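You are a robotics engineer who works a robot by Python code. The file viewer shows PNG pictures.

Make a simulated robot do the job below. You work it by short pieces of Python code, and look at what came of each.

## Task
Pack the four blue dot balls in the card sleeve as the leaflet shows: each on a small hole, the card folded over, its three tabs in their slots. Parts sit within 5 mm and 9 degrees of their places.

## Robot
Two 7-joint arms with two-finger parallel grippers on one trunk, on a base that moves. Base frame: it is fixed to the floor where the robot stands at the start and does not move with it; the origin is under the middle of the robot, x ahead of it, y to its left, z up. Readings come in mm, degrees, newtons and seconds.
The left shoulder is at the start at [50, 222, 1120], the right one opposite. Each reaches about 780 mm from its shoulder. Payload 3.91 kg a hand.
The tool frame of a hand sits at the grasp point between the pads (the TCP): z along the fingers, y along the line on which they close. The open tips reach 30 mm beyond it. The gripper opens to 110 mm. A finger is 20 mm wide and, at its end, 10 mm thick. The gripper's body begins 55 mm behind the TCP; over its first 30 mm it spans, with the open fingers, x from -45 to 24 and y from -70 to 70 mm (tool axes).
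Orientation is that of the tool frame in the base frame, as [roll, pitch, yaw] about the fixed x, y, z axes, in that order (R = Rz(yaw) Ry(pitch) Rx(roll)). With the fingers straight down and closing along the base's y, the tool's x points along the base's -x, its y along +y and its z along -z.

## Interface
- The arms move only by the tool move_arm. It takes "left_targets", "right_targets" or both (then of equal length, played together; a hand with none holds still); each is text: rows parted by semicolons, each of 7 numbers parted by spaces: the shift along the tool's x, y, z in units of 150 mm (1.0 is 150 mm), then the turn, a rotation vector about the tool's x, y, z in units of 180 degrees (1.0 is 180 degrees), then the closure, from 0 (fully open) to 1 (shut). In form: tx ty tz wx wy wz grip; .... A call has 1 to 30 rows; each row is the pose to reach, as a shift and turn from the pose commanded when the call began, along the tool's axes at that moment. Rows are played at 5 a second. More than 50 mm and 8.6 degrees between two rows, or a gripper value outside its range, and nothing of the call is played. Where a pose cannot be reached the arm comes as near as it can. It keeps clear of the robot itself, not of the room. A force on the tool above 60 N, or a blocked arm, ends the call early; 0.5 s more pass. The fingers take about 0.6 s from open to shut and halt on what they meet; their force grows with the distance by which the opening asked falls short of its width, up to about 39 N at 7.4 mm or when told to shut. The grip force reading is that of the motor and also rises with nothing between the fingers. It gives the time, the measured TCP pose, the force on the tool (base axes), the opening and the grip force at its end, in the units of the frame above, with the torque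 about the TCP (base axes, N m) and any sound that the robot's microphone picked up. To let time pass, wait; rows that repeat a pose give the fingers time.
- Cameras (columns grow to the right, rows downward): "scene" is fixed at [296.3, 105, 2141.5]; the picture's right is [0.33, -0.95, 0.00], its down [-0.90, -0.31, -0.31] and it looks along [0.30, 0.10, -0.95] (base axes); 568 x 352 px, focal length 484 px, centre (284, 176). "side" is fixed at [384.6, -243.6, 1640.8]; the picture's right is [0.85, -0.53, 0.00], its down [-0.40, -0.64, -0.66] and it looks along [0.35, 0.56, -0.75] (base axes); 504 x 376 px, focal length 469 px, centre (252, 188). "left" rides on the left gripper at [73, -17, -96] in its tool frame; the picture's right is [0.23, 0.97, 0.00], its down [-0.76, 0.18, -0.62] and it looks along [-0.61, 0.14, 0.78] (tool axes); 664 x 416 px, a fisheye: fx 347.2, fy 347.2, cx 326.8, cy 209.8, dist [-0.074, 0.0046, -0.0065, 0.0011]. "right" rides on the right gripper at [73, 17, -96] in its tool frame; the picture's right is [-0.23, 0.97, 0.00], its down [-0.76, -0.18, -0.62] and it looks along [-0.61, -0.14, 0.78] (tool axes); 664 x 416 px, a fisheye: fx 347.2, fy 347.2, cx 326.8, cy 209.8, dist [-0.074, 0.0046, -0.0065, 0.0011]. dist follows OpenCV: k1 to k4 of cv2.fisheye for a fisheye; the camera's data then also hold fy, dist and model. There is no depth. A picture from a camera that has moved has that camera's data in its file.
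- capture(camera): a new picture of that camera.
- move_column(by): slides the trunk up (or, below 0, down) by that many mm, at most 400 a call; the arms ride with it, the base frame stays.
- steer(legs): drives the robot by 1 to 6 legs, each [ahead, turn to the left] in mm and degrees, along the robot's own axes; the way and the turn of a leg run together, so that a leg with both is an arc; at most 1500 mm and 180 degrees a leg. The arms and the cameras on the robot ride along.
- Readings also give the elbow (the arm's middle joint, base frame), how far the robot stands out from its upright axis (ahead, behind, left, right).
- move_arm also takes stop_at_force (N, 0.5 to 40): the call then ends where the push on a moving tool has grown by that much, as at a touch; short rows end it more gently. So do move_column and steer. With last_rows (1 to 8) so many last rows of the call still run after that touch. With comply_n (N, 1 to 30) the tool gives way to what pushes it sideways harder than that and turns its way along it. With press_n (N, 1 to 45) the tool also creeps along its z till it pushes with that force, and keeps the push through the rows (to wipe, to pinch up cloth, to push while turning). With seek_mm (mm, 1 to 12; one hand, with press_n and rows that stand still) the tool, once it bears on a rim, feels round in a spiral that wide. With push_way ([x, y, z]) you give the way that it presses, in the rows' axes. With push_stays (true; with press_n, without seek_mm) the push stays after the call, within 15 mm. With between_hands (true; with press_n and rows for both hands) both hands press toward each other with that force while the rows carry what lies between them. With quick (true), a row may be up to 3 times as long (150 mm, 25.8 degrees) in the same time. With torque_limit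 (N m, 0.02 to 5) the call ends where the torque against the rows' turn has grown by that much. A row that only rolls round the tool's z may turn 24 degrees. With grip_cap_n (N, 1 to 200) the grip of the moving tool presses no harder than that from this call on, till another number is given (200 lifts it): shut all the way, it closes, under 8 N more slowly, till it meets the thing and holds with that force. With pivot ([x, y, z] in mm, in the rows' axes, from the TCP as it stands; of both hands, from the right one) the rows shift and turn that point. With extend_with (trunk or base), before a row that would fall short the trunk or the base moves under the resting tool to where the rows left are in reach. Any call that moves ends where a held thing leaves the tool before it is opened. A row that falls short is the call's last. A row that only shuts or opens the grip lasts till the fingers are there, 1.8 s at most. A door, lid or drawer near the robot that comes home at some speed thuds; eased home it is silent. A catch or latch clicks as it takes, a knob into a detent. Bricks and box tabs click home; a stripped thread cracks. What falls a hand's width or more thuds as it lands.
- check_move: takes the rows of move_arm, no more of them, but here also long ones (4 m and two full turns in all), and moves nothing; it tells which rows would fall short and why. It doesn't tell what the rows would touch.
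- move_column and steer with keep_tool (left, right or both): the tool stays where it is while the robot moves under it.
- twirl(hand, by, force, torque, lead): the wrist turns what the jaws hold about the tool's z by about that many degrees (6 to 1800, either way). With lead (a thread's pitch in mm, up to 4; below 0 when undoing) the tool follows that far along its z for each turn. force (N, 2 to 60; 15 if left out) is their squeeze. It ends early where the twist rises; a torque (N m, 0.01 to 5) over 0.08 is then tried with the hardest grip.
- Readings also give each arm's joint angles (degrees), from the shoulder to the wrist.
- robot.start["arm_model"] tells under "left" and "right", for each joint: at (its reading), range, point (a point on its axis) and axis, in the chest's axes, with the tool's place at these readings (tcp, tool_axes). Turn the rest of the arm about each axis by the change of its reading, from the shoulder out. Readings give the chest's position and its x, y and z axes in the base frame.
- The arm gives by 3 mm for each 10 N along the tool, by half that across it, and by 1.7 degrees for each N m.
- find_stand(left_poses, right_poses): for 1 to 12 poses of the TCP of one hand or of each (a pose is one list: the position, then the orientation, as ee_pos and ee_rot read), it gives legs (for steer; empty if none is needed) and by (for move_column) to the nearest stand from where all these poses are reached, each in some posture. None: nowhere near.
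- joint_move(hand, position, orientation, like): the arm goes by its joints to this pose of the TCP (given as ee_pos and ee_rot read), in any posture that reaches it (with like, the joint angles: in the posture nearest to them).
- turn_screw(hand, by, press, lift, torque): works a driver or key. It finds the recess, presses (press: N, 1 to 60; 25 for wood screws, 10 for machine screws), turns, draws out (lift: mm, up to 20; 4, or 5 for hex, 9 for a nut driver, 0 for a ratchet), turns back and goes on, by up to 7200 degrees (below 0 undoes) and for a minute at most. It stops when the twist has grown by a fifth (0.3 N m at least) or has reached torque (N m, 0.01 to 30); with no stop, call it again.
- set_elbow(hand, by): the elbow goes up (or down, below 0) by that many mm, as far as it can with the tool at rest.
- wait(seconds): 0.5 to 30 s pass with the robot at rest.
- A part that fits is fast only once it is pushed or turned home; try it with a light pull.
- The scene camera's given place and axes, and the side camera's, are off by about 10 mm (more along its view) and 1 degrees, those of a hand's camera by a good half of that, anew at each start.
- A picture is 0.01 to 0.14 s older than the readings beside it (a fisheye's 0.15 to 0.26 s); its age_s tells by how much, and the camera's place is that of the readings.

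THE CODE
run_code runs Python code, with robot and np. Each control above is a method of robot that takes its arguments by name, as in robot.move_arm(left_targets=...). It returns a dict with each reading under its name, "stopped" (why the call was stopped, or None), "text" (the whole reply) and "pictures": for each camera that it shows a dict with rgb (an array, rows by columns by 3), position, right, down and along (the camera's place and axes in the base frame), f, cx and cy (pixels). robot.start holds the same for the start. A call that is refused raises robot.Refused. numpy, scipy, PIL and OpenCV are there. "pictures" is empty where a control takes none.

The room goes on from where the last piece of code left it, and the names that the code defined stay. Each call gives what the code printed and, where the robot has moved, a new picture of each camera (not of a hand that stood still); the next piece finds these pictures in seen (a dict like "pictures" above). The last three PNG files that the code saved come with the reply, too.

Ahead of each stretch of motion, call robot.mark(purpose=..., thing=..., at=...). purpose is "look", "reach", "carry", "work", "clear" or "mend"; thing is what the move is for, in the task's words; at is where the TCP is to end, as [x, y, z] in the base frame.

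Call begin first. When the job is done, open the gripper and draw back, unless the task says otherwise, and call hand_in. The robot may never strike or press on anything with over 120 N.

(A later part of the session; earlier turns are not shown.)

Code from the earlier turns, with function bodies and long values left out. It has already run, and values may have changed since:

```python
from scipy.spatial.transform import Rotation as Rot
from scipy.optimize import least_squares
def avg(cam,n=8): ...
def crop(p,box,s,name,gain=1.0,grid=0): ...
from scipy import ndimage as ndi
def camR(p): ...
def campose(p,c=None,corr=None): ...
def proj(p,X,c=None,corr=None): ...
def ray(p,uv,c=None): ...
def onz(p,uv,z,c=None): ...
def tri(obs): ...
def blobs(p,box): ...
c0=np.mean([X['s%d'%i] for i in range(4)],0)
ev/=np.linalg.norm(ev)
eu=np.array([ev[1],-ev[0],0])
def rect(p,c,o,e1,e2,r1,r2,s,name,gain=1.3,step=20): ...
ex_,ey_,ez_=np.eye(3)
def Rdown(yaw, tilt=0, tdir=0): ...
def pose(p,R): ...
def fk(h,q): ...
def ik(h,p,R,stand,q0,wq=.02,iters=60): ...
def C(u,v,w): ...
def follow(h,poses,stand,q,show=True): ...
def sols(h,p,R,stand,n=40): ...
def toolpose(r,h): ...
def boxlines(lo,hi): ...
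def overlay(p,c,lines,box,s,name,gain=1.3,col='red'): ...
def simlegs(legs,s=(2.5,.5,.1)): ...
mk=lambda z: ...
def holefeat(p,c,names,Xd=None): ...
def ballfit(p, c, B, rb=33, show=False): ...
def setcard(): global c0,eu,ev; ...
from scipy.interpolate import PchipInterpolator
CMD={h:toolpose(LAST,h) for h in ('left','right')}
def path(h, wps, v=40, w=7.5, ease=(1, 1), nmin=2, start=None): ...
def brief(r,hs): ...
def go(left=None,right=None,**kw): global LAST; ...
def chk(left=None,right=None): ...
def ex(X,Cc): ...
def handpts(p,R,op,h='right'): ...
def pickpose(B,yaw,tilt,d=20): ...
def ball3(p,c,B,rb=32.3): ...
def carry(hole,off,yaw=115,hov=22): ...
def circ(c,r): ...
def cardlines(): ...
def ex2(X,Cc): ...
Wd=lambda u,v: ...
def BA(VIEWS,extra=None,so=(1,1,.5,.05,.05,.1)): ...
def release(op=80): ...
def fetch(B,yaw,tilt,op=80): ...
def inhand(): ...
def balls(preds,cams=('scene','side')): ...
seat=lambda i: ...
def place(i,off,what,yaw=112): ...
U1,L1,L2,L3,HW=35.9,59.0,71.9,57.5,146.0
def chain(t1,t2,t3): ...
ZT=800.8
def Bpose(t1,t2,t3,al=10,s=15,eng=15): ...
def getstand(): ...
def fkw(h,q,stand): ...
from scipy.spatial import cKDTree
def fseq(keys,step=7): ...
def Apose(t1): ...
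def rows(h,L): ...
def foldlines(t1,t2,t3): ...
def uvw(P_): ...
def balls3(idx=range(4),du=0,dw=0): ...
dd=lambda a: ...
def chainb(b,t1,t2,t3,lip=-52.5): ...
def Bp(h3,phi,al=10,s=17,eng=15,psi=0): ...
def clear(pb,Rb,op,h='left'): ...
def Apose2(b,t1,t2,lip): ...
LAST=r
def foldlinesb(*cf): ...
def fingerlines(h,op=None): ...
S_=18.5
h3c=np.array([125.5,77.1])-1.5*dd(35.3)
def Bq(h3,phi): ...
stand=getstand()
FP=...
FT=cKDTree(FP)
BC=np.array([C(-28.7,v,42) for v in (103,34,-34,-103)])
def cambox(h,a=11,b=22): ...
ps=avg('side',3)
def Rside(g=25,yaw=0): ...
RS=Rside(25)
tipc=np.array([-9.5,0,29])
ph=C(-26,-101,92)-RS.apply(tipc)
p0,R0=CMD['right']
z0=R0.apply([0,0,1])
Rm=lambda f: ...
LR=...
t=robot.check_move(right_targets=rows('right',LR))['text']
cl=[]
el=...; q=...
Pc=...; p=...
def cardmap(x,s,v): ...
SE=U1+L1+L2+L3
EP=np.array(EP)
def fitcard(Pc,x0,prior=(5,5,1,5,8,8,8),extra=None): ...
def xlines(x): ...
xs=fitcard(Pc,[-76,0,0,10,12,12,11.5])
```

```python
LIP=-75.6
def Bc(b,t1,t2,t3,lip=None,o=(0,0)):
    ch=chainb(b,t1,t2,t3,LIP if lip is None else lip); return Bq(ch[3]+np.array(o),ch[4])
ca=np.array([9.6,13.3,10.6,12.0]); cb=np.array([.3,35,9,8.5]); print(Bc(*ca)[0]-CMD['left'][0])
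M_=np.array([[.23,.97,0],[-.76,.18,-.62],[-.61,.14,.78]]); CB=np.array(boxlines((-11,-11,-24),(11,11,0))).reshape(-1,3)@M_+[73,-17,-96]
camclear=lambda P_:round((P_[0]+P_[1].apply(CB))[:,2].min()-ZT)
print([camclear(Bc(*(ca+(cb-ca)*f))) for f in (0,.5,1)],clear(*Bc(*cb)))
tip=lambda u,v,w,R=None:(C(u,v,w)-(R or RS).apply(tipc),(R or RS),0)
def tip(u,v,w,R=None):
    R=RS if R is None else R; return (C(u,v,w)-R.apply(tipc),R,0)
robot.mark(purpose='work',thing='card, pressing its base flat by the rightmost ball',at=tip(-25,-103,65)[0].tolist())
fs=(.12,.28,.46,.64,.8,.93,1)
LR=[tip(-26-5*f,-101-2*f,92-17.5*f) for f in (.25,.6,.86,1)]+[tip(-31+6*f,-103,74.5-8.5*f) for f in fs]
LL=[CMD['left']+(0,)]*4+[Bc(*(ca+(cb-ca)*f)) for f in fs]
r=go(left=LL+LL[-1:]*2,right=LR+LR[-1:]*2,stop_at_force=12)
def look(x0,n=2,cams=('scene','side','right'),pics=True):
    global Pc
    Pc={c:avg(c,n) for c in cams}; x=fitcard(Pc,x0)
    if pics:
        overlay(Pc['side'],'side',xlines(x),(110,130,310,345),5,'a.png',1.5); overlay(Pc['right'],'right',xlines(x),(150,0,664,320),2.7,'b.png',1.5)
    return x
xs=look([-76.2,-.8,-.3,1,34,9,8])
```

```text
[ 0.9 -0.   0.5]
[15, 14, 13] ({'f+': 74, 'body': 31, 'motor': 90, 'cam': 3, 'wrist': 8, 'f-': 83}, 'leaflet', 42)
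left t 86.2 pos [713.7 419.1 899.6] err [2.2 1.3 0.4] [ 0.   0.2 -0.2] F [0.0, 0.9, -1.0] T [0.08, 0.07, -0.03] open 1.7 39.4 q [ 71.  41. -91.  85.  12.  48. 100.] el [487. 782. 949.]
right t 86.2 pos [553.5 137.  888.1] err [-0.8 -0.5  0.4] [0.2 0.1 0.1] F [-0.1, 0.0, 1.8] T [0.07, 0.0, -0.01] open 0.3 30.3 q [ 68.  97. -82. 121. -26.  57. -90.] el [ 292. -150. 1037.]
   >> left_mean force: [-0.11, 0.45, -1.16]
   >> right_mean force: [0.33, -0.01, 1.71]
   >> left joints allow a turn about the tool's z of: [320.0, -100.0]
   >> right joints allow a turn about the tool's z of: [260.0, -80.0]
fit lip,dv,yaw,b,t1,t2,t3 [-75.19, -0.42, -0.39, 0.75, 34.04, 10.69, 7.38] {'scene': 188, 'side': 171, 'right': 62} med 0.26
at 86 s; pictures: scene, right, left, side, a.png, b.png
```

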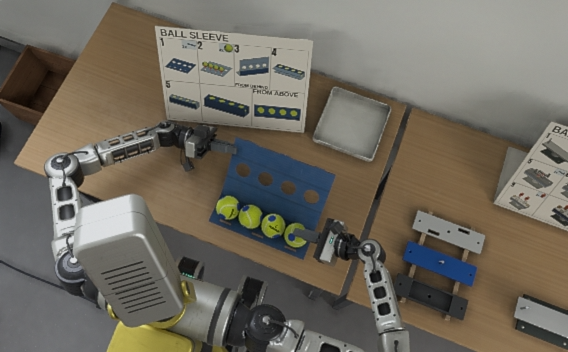

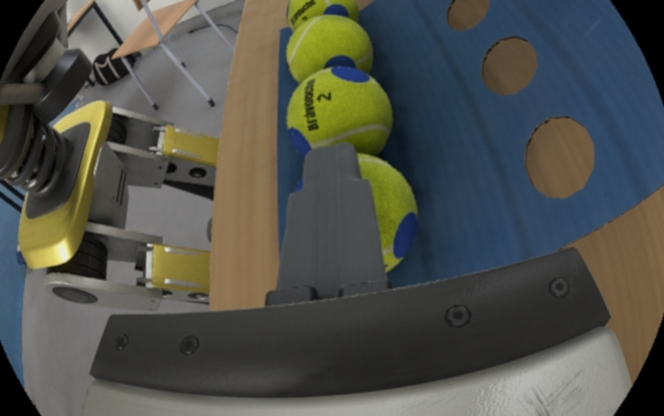

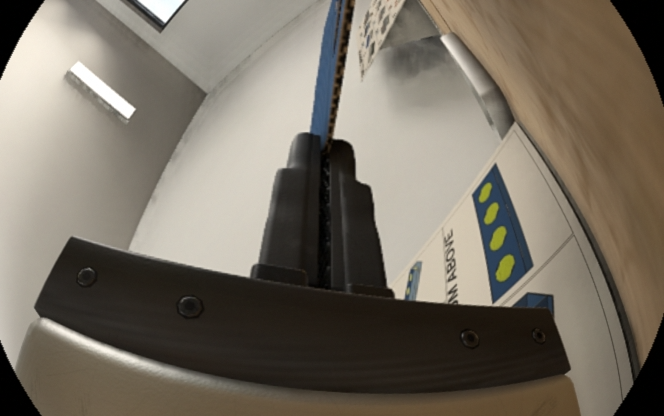

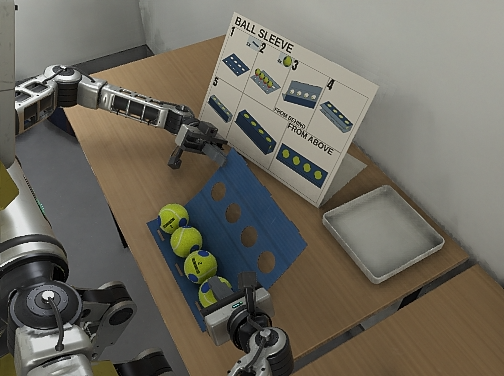

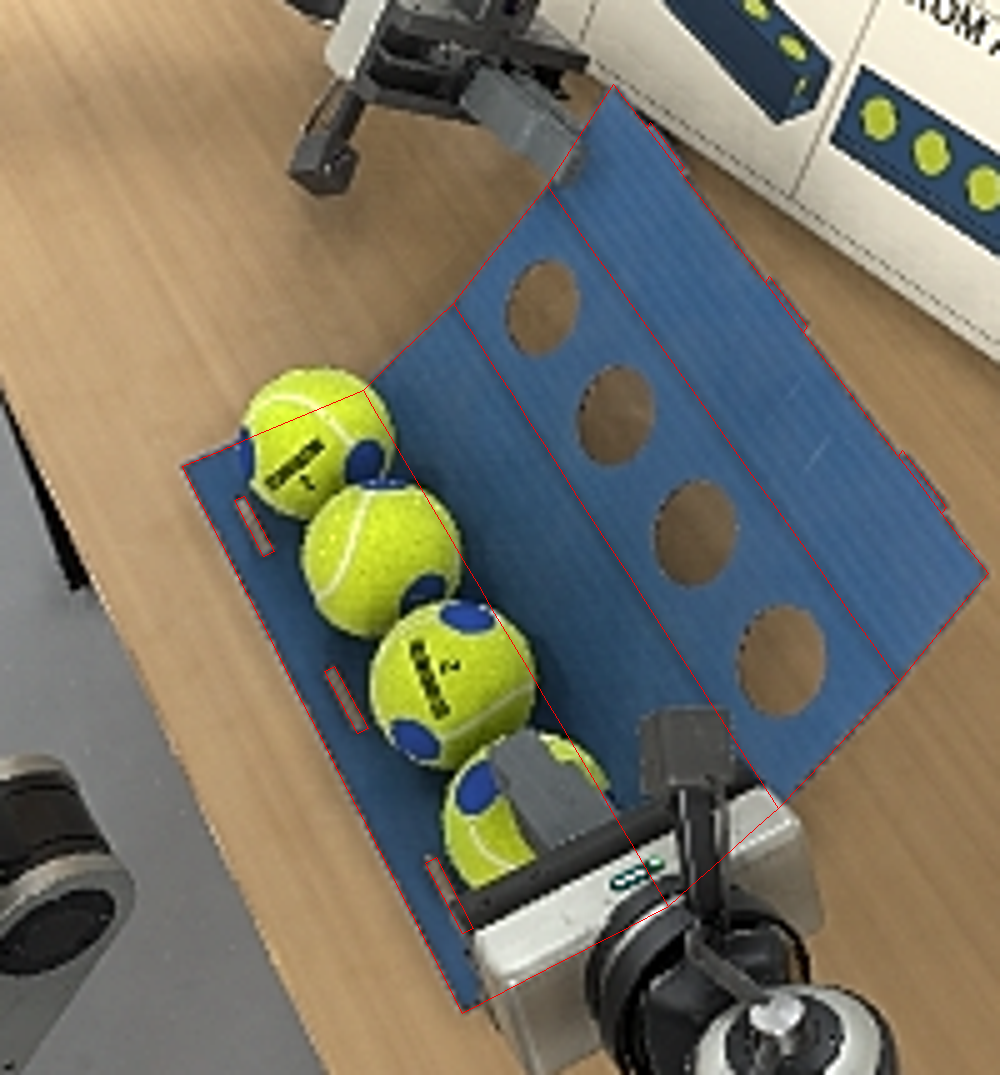

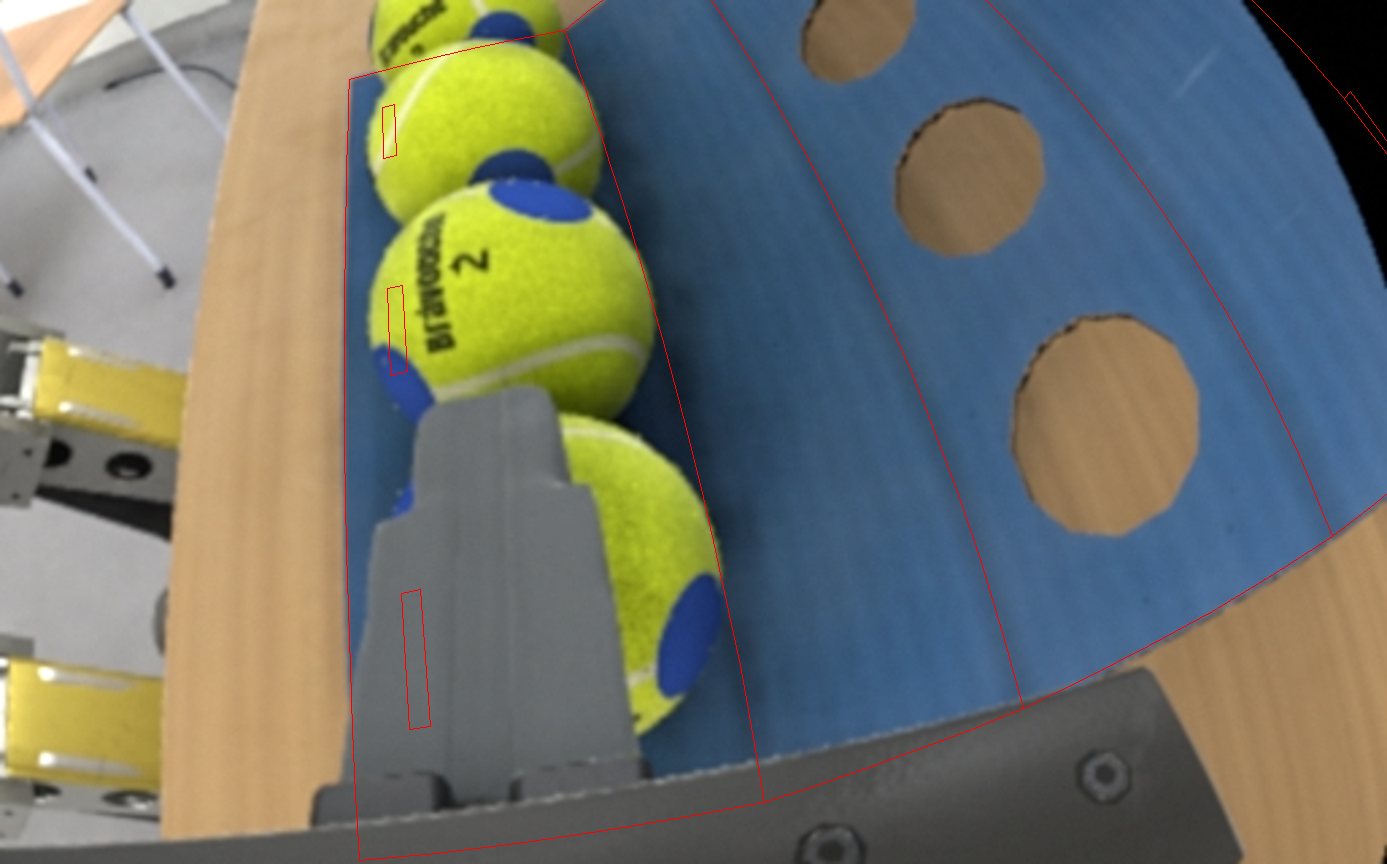

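```python
LIP=-75.3
def cfgs(keys,n,ease=True):
    K=np.array(keys,float); s=np.r_[0,np.cumsum(abs(np.diff(K,axis=0)).sum(1))]; f=PchipInterpolator(s,K); wt=np.ones(n)
    if ease: wt[[0,-1]]=.4; wt[[1,-2]]=.8
    return f(np.cumsum(wt)/wt.sum()*s[-1])
CF=cfgs([cb,(0,55,10.5,10),(0,87,12,12)],16); LL=[Bc(*c) for c in CF]; print([camclear(l) for l in LL])
robot.mark(purpose='work',thing='card, folding the back wall up',at=LL[-1][0].tolist())
r=go(left=LL+LL[-1:]*2,right=[tip(-25,-103,65.1)])
xs=look([-75.2,-.4,-.4,0,87,12,12]); print(uvw(cardmap(xs,SE-L3,HW)[0]),chainb(*CF[-1],LIP)[3])
rect(avg('left',2),'left',C(0,146,0),eu,ez_,(-80,60),(60,200),8,'c.png',1.5,step=10)
```

```text
[14, 15, 16, 17, 19, 20, 22, 23, 25, 26, 28, 29, 31, 31, 31, 31]
left t 89.9 pos [587.7 424.5 947. ] err [-1.1  2.   0.4] [0.2 0.3 0.1] F [-0.3, 0.4, -1.7] T [-0.02, 0.17, -0.05] open 1.7 38.9 q [ 60.  55. -76. 113.  -2.  43.  54.] el [424. 832. 940.]
right t 89.9 pos [553.4 137.1 887.6] err [-0.9 -0.4  0.8] [0.3 0.1 0.2] F [-0.5, 0.7, 3.3] T [0.1, -0.01, -0.04] open 0.3 30.1 q [ 68.  97. -82. 121. -26.  57. -91.] el [ 292. -150. 1037.]
   >> left_mean force: [-0.16, 0.83, -0.95]
   >> right_mean force: [0.06, 0.46, 3.84]
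   >> left joints allow a turn about the tool's z of: [280.0, -160.0]
   >> right joints allow a turn about the tool's z of: [260.0, -80.0]
fit lip,dv,yaw,b,t1,t2,t3 [-75.99, 0.09, -0.1, 6.35, 75.4, 22.11, 6.26] {'scene': 44, 'side': 42, 'right': 35} med 0.24
[  2.7 146.  138.9] [  4.2 130.9]
at 90 s; pictures: scene, left, side, a.png, b.png, c.png
```

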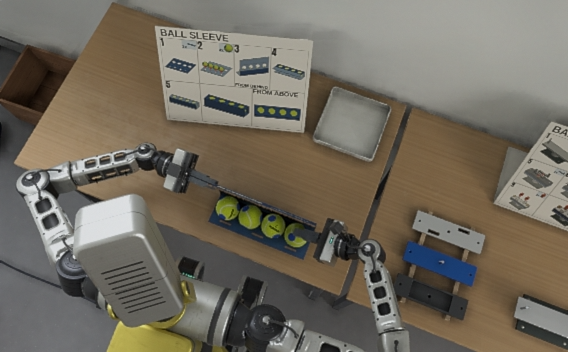

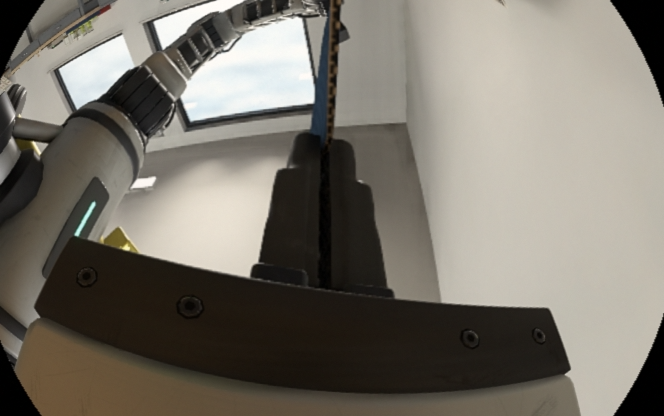

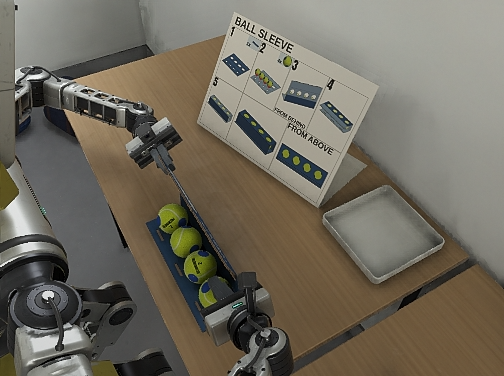

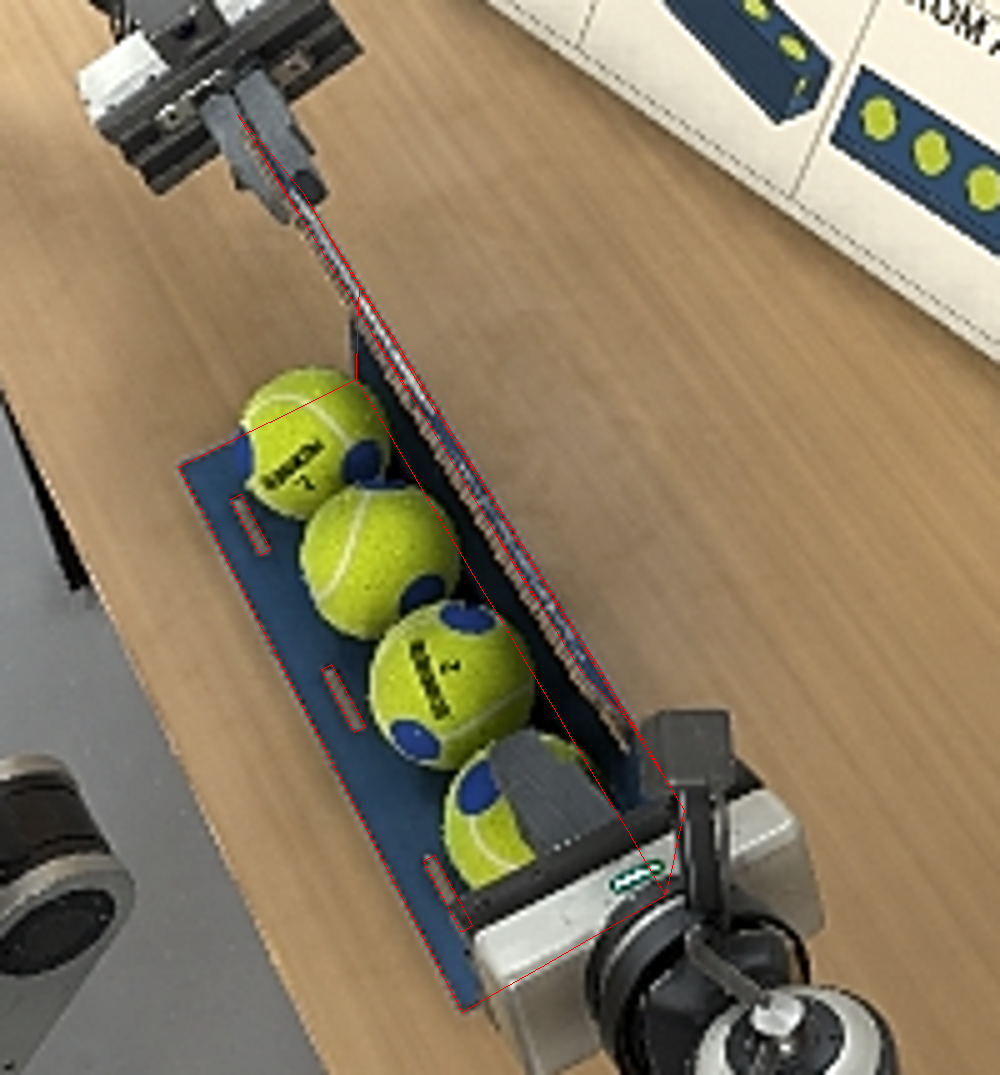

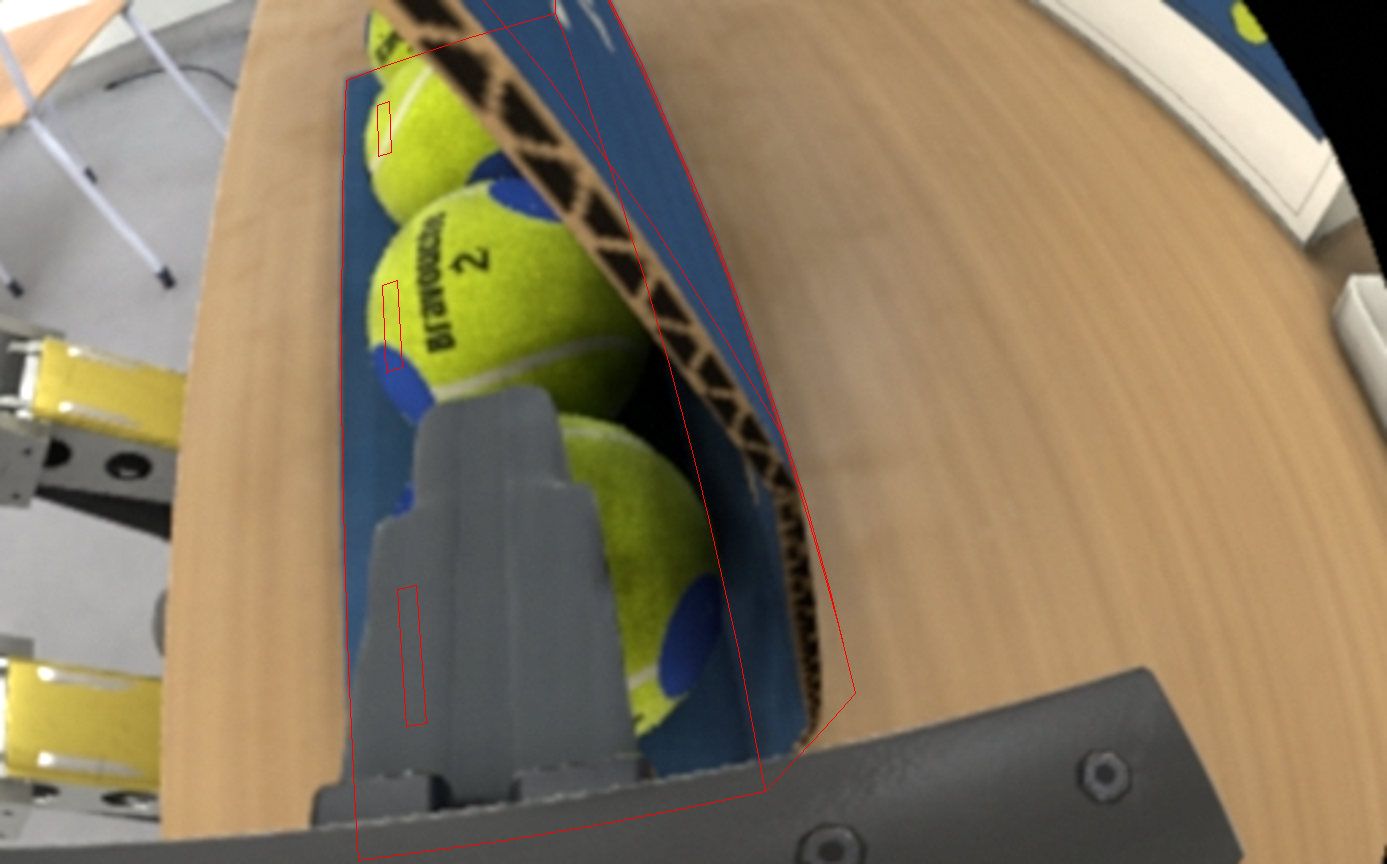

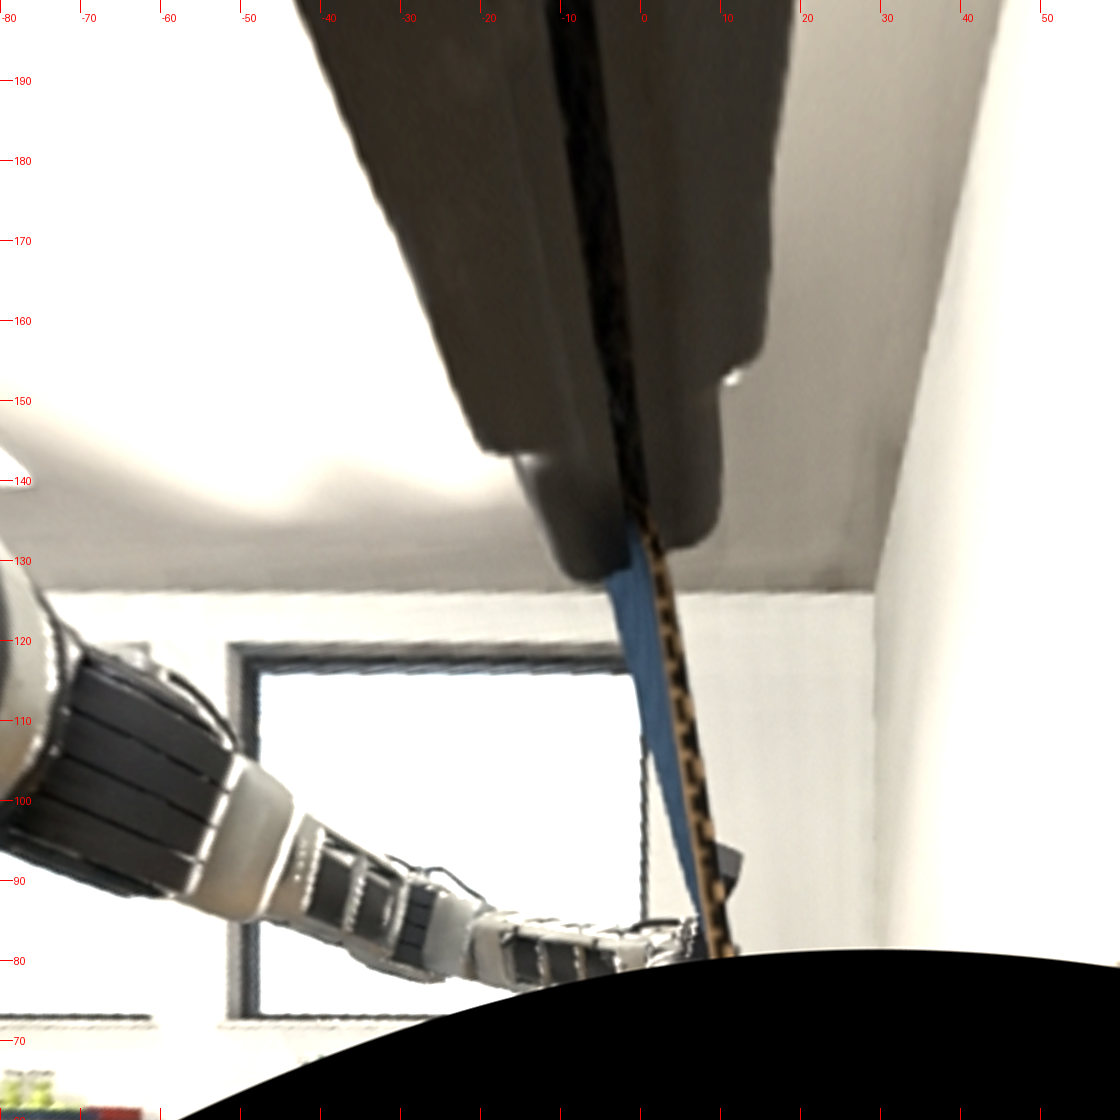

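```python
R30=Rside(30)
def tipo(u,v,w,R,o): return tip(u,v,w,R)[:2]+(o,)
UB=-24.6
LR=path('right',[tipo(-25,-106,72,RS,0),tipo(UB,-135,68,Rside(26),14),tipo(UB,-156,38,Rside(29),42),tipo(UB,-146,11,R30,42),tipo(UB,-139.5,6,R30,42)],v=15)
q=LAST['right_joint angles']; BC=np.array([C(UB,v,33) for v in (103,34,-34,-103.2)])
print([round(cKDTree(BC).query(np.concatenate(list(handpts(*l).values())))[0].min()-32.6,1) for l in LR],clear(*tipo(UB,-139.5,2,R30,42),'right'))
t=robot.check_move(right_targets=rows('right',LR))['text']; print(t)
if t.startswith('every'):
    robot.mark(purpose='reach',thing='card, right end of its base, to hold it down',at=tip(UB,-139.5,2,R30)[0].tolist())
    r=go(right=LR+LR[-1:]); brief(r,['left'])
    Pc={c:avg(c,2) for c in ('scene','side','right')}; xs=np.array([-75.9,0,-.15,0,88.5,10.5,12])
    overlay(Pc['side'],'side',xlines(xs),(110,130,310,345),5,'a.png',1.5); overlay(Pc['right'],'right',xlines(xs),(100,0,614,320),2.7,'b.png',1.5)
    overlay(Pc['scene'],'scene',xlines(xs),(195,170,345,275),9,'c.png',1.6)
```

```text
[np.float64(4.3), np.float64(6.8), np.float64(12.2), np.float64(17.7), np.float64(21.0), np.float64(17.4), np.float64(10.2), np.float64(5.2), np.float64(2.2)] ({'f+': 1, 'body': 31, 'motor': 21, 'cam': 122, 'wrist': 43, 'f-': 1}, 'leaflet', 299)
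every row is in reach
right t 92.0 pos [553.6 100.1 829.3] err [ 0.2 -2.8 -0.2] [0.3 0.1 0.2] F [-0.8, 0.7, 0.5] T [-0.03, -0.02, 0.03] open 42.2 0.1 q [ 68.  96. -92. 114. -30.  58. -99.] el [ 293. -148. 1035.]
   >> right joints allow a turn about the tool's z of: [270.0, -70.0]
left t 92.0 pos [587.5 424.5 947. ] err [-1.3  2.   0.4] [-0.1 -0.  -0.1] F [0.3, 0.3, -0.2] T [-0.14, 0.11, -0.05] open 1.7 39.4 q [ 60.  55. -76. 113.  -2.  44.  54.] el [422. 829. 940.]
   >> right joints allow a turn about the tool's z of: [270.0, -70.0]
at 92 s; pictures: scene, right, side, a.png, b.png, c.png
```

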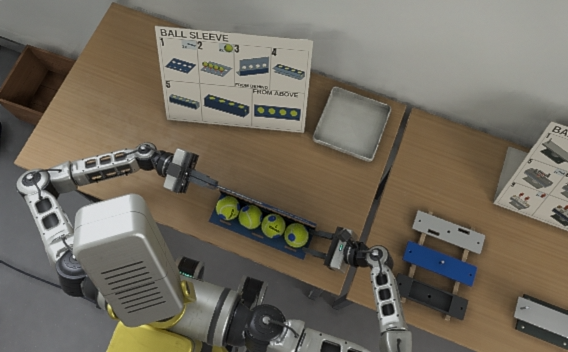

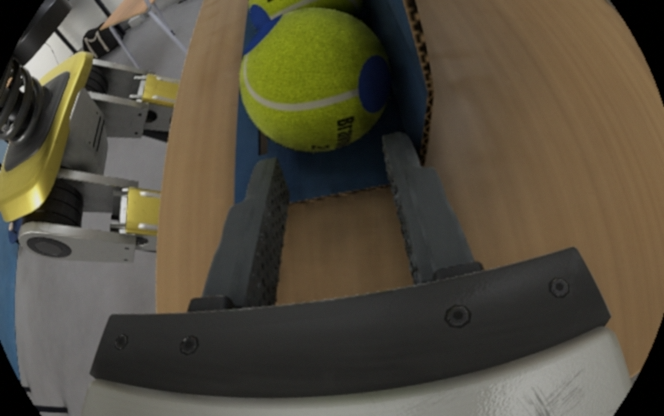

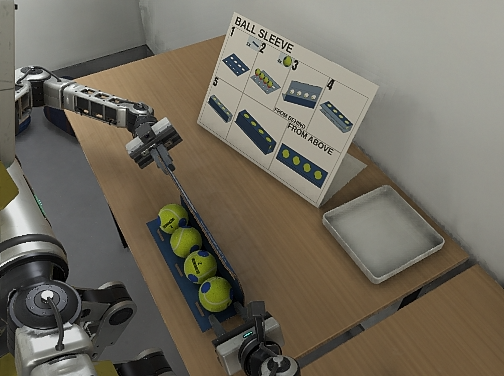

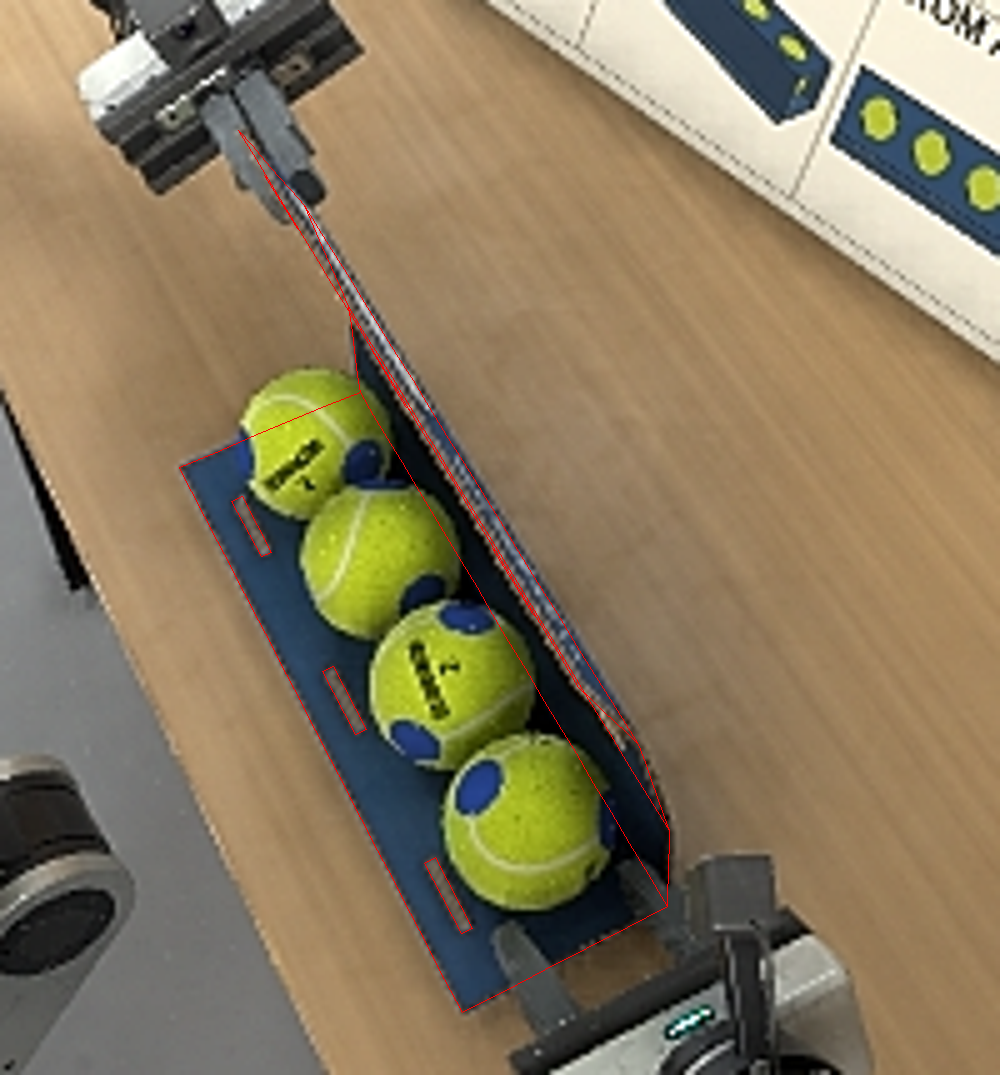

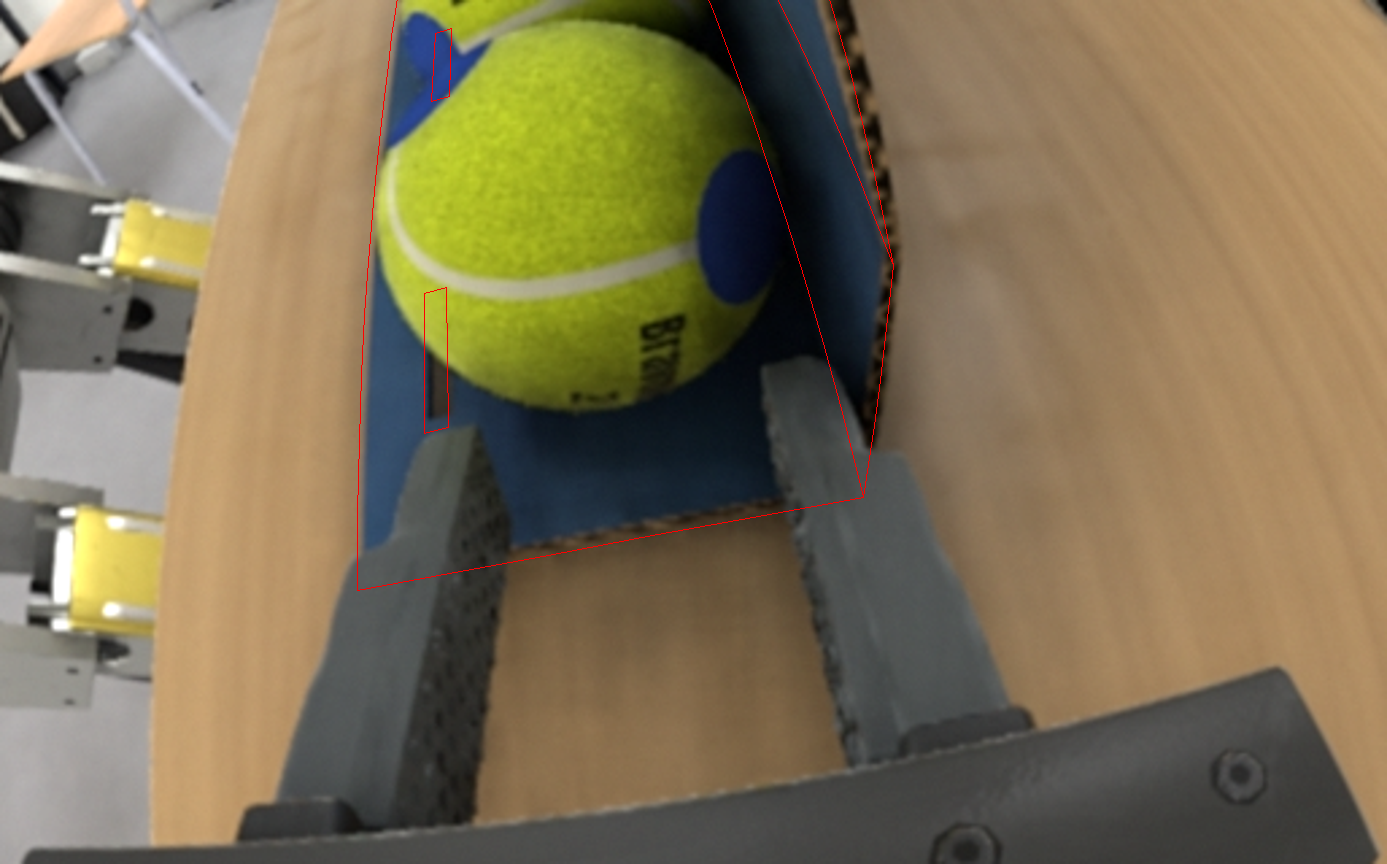

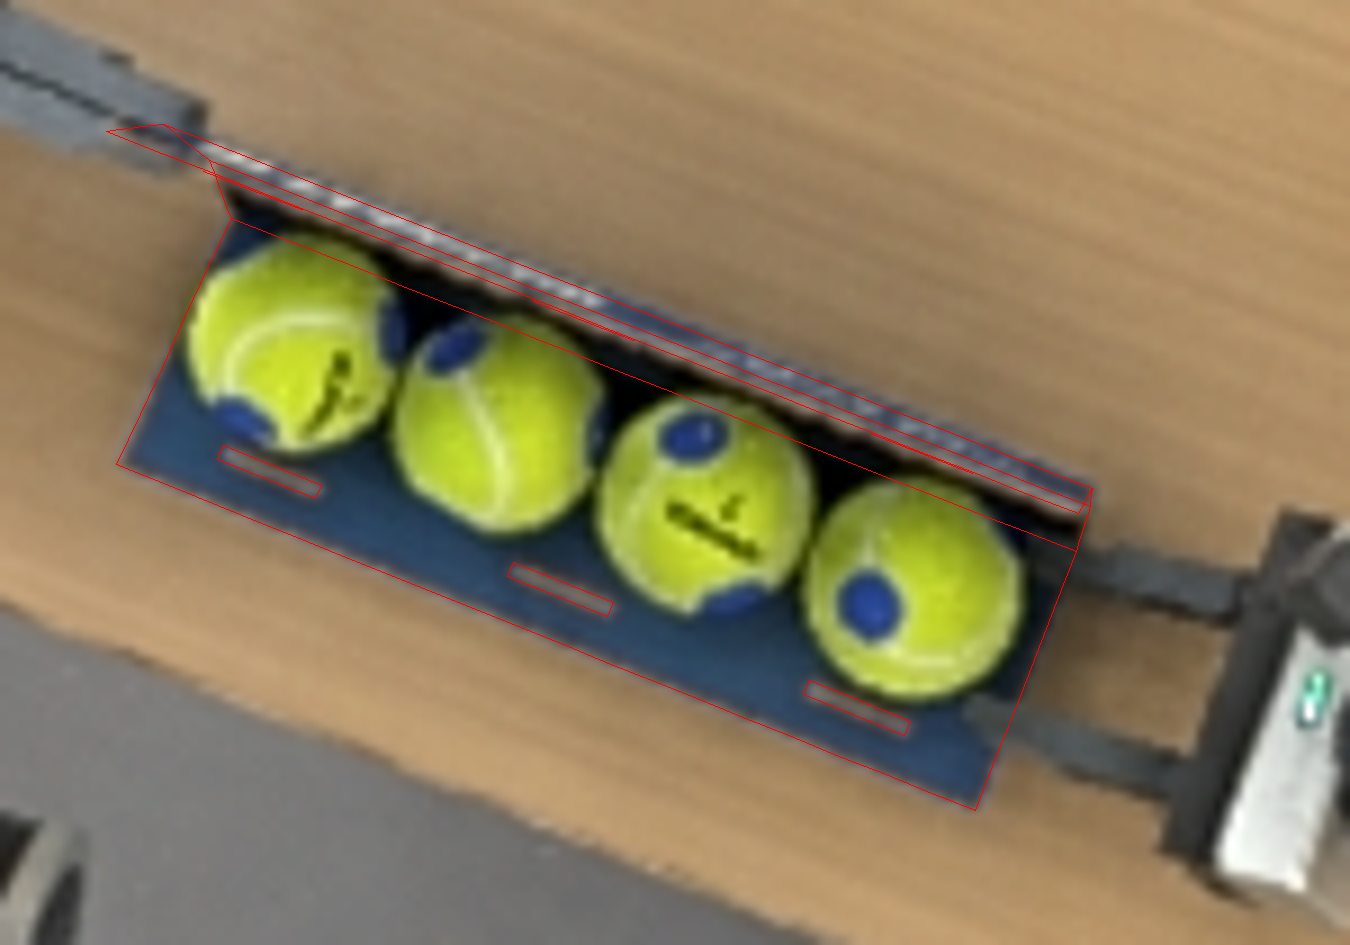

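```python
T1=tipo(UB+1,-137.8,4,R30,42)
robot.mark(purpose='work',thing='card, holding its base down',at=T1[0].tolist())
r=go(right=[T1]*5,press_n=8,push_way=R30.inv().apply([0,0,-1]).tolist(),push_stays=True); brief(r,['left'])
LIP=-75.2
CF=cfgs([(0,87,12,12),(0,87.5,45,12),(0,88,70,14)],13); LL=[Bc(*c) for c in CF]; print([camclear(l) for l in LL],clear(*LL[-1]))
if not r['stopped']:
    robot.mark(purpose='work',thing='card, folding the lid over the balls',at=LL[-1][0].tolist())
    r=go(left=LL+LL[-1:]); brief(r,['right'])
def show(xs,cams=('scene','side','right','left')):
    global Pc
    Pc={c:avg(c,2) for c in cams}
    overlay(Pc['side'],'side',xlines(xs),(80,150,280,355),5,'a.png',1.6); overlay(Pc['right'],'right',xlines(xs),(60,0,574,320),2.7,'b.png',1.6); overlay(Pc['left'],'left',xlines(xs),(0,0,664,416),2,'c.png',1.5)
show(np.array([-75.7,0,-.15,0,88,70,14]))
```

```text
right t 93.3 pos [556.2 102.2 826.9] err [ 1.7 -2.4 -0.6] [0.6 0.1 0.2] F [-0.3, -0.1, 7.1] T [0.15, -0.02, 0.01] open 42.2 0.1 q [ 68.  95. -92. 114. -30.  58. -99.] el [ 297. -150. 1035.]
   >> left_mean force: [-0.25, -0.89, -1.68]
   >> right_mean force: [0.14, -0.02, 8.27]
   >> right_still pressing with: 8
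   >> right joints allow a turn about the tool's z of: [270.0, -70.0]
   resync right None
left t 93.3 pos [587.2 424.3 946.7] err [-1.6  1.8  0.1] [ 0.1  0.  -0. ] F [-0.8, -1.4, -1.5] T [-0.01, 0.12, -0.02] open 1.7 38.8 q [ 60.  55. -76. 113.  -3.  44.  54.] el [422. 829. 940.]
   >> left_mean force: [-0.25, -0.89, -1.68]
   >> right_mean force: [0.14, -0.02, 8.27]
   >> right_still pressing with: 8
   >> right joints allow a turn about the tool's z of: [270.0, -70.0]
[30, 30, 29, 29, 30, 30, 31, 32, 34, 35, 38, 40, 41] ({'f+': 86, 'body': 27, 'motor': 70, 'cam': 35, 'wrist': 36, 'f-': 72}, 'leaflet', 152)
left t 96.2 pos [523.  426.9 891.2] err [0.6 1.9 1.3] [-0.  -0.2 -0.2] F [-0.1, 1.3, -0.8] T [0.0, 0.13, 0.01] open 1.7 39.2 q [ 46.  58. -69. 120. -22.  46.   1.] el [390. 839. 913.]
   >> right_still pressing with: 8
   >> left joints allow a turn about the tool's z of: [210.0, -220.0]
right t 96.2 pos [556.5 102.5 826.9] err [0.3 0.3 0. ] [-0.1  0.   0. ] F [-0.3, 0.6, 7.4] T [0.18, 0.01, 0.0] open 42.2 0.1 q [ 68.  95. -92. 114. -30.  58. -99.] el [ 296. -150. 1031.]
   >> right_still pressing with: 8
   >> left joints allow a turn about the tool's z of: [210.0, -220.0]
at 96 s; pictures: scene, left, side, a.png, b.png, c.png
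```

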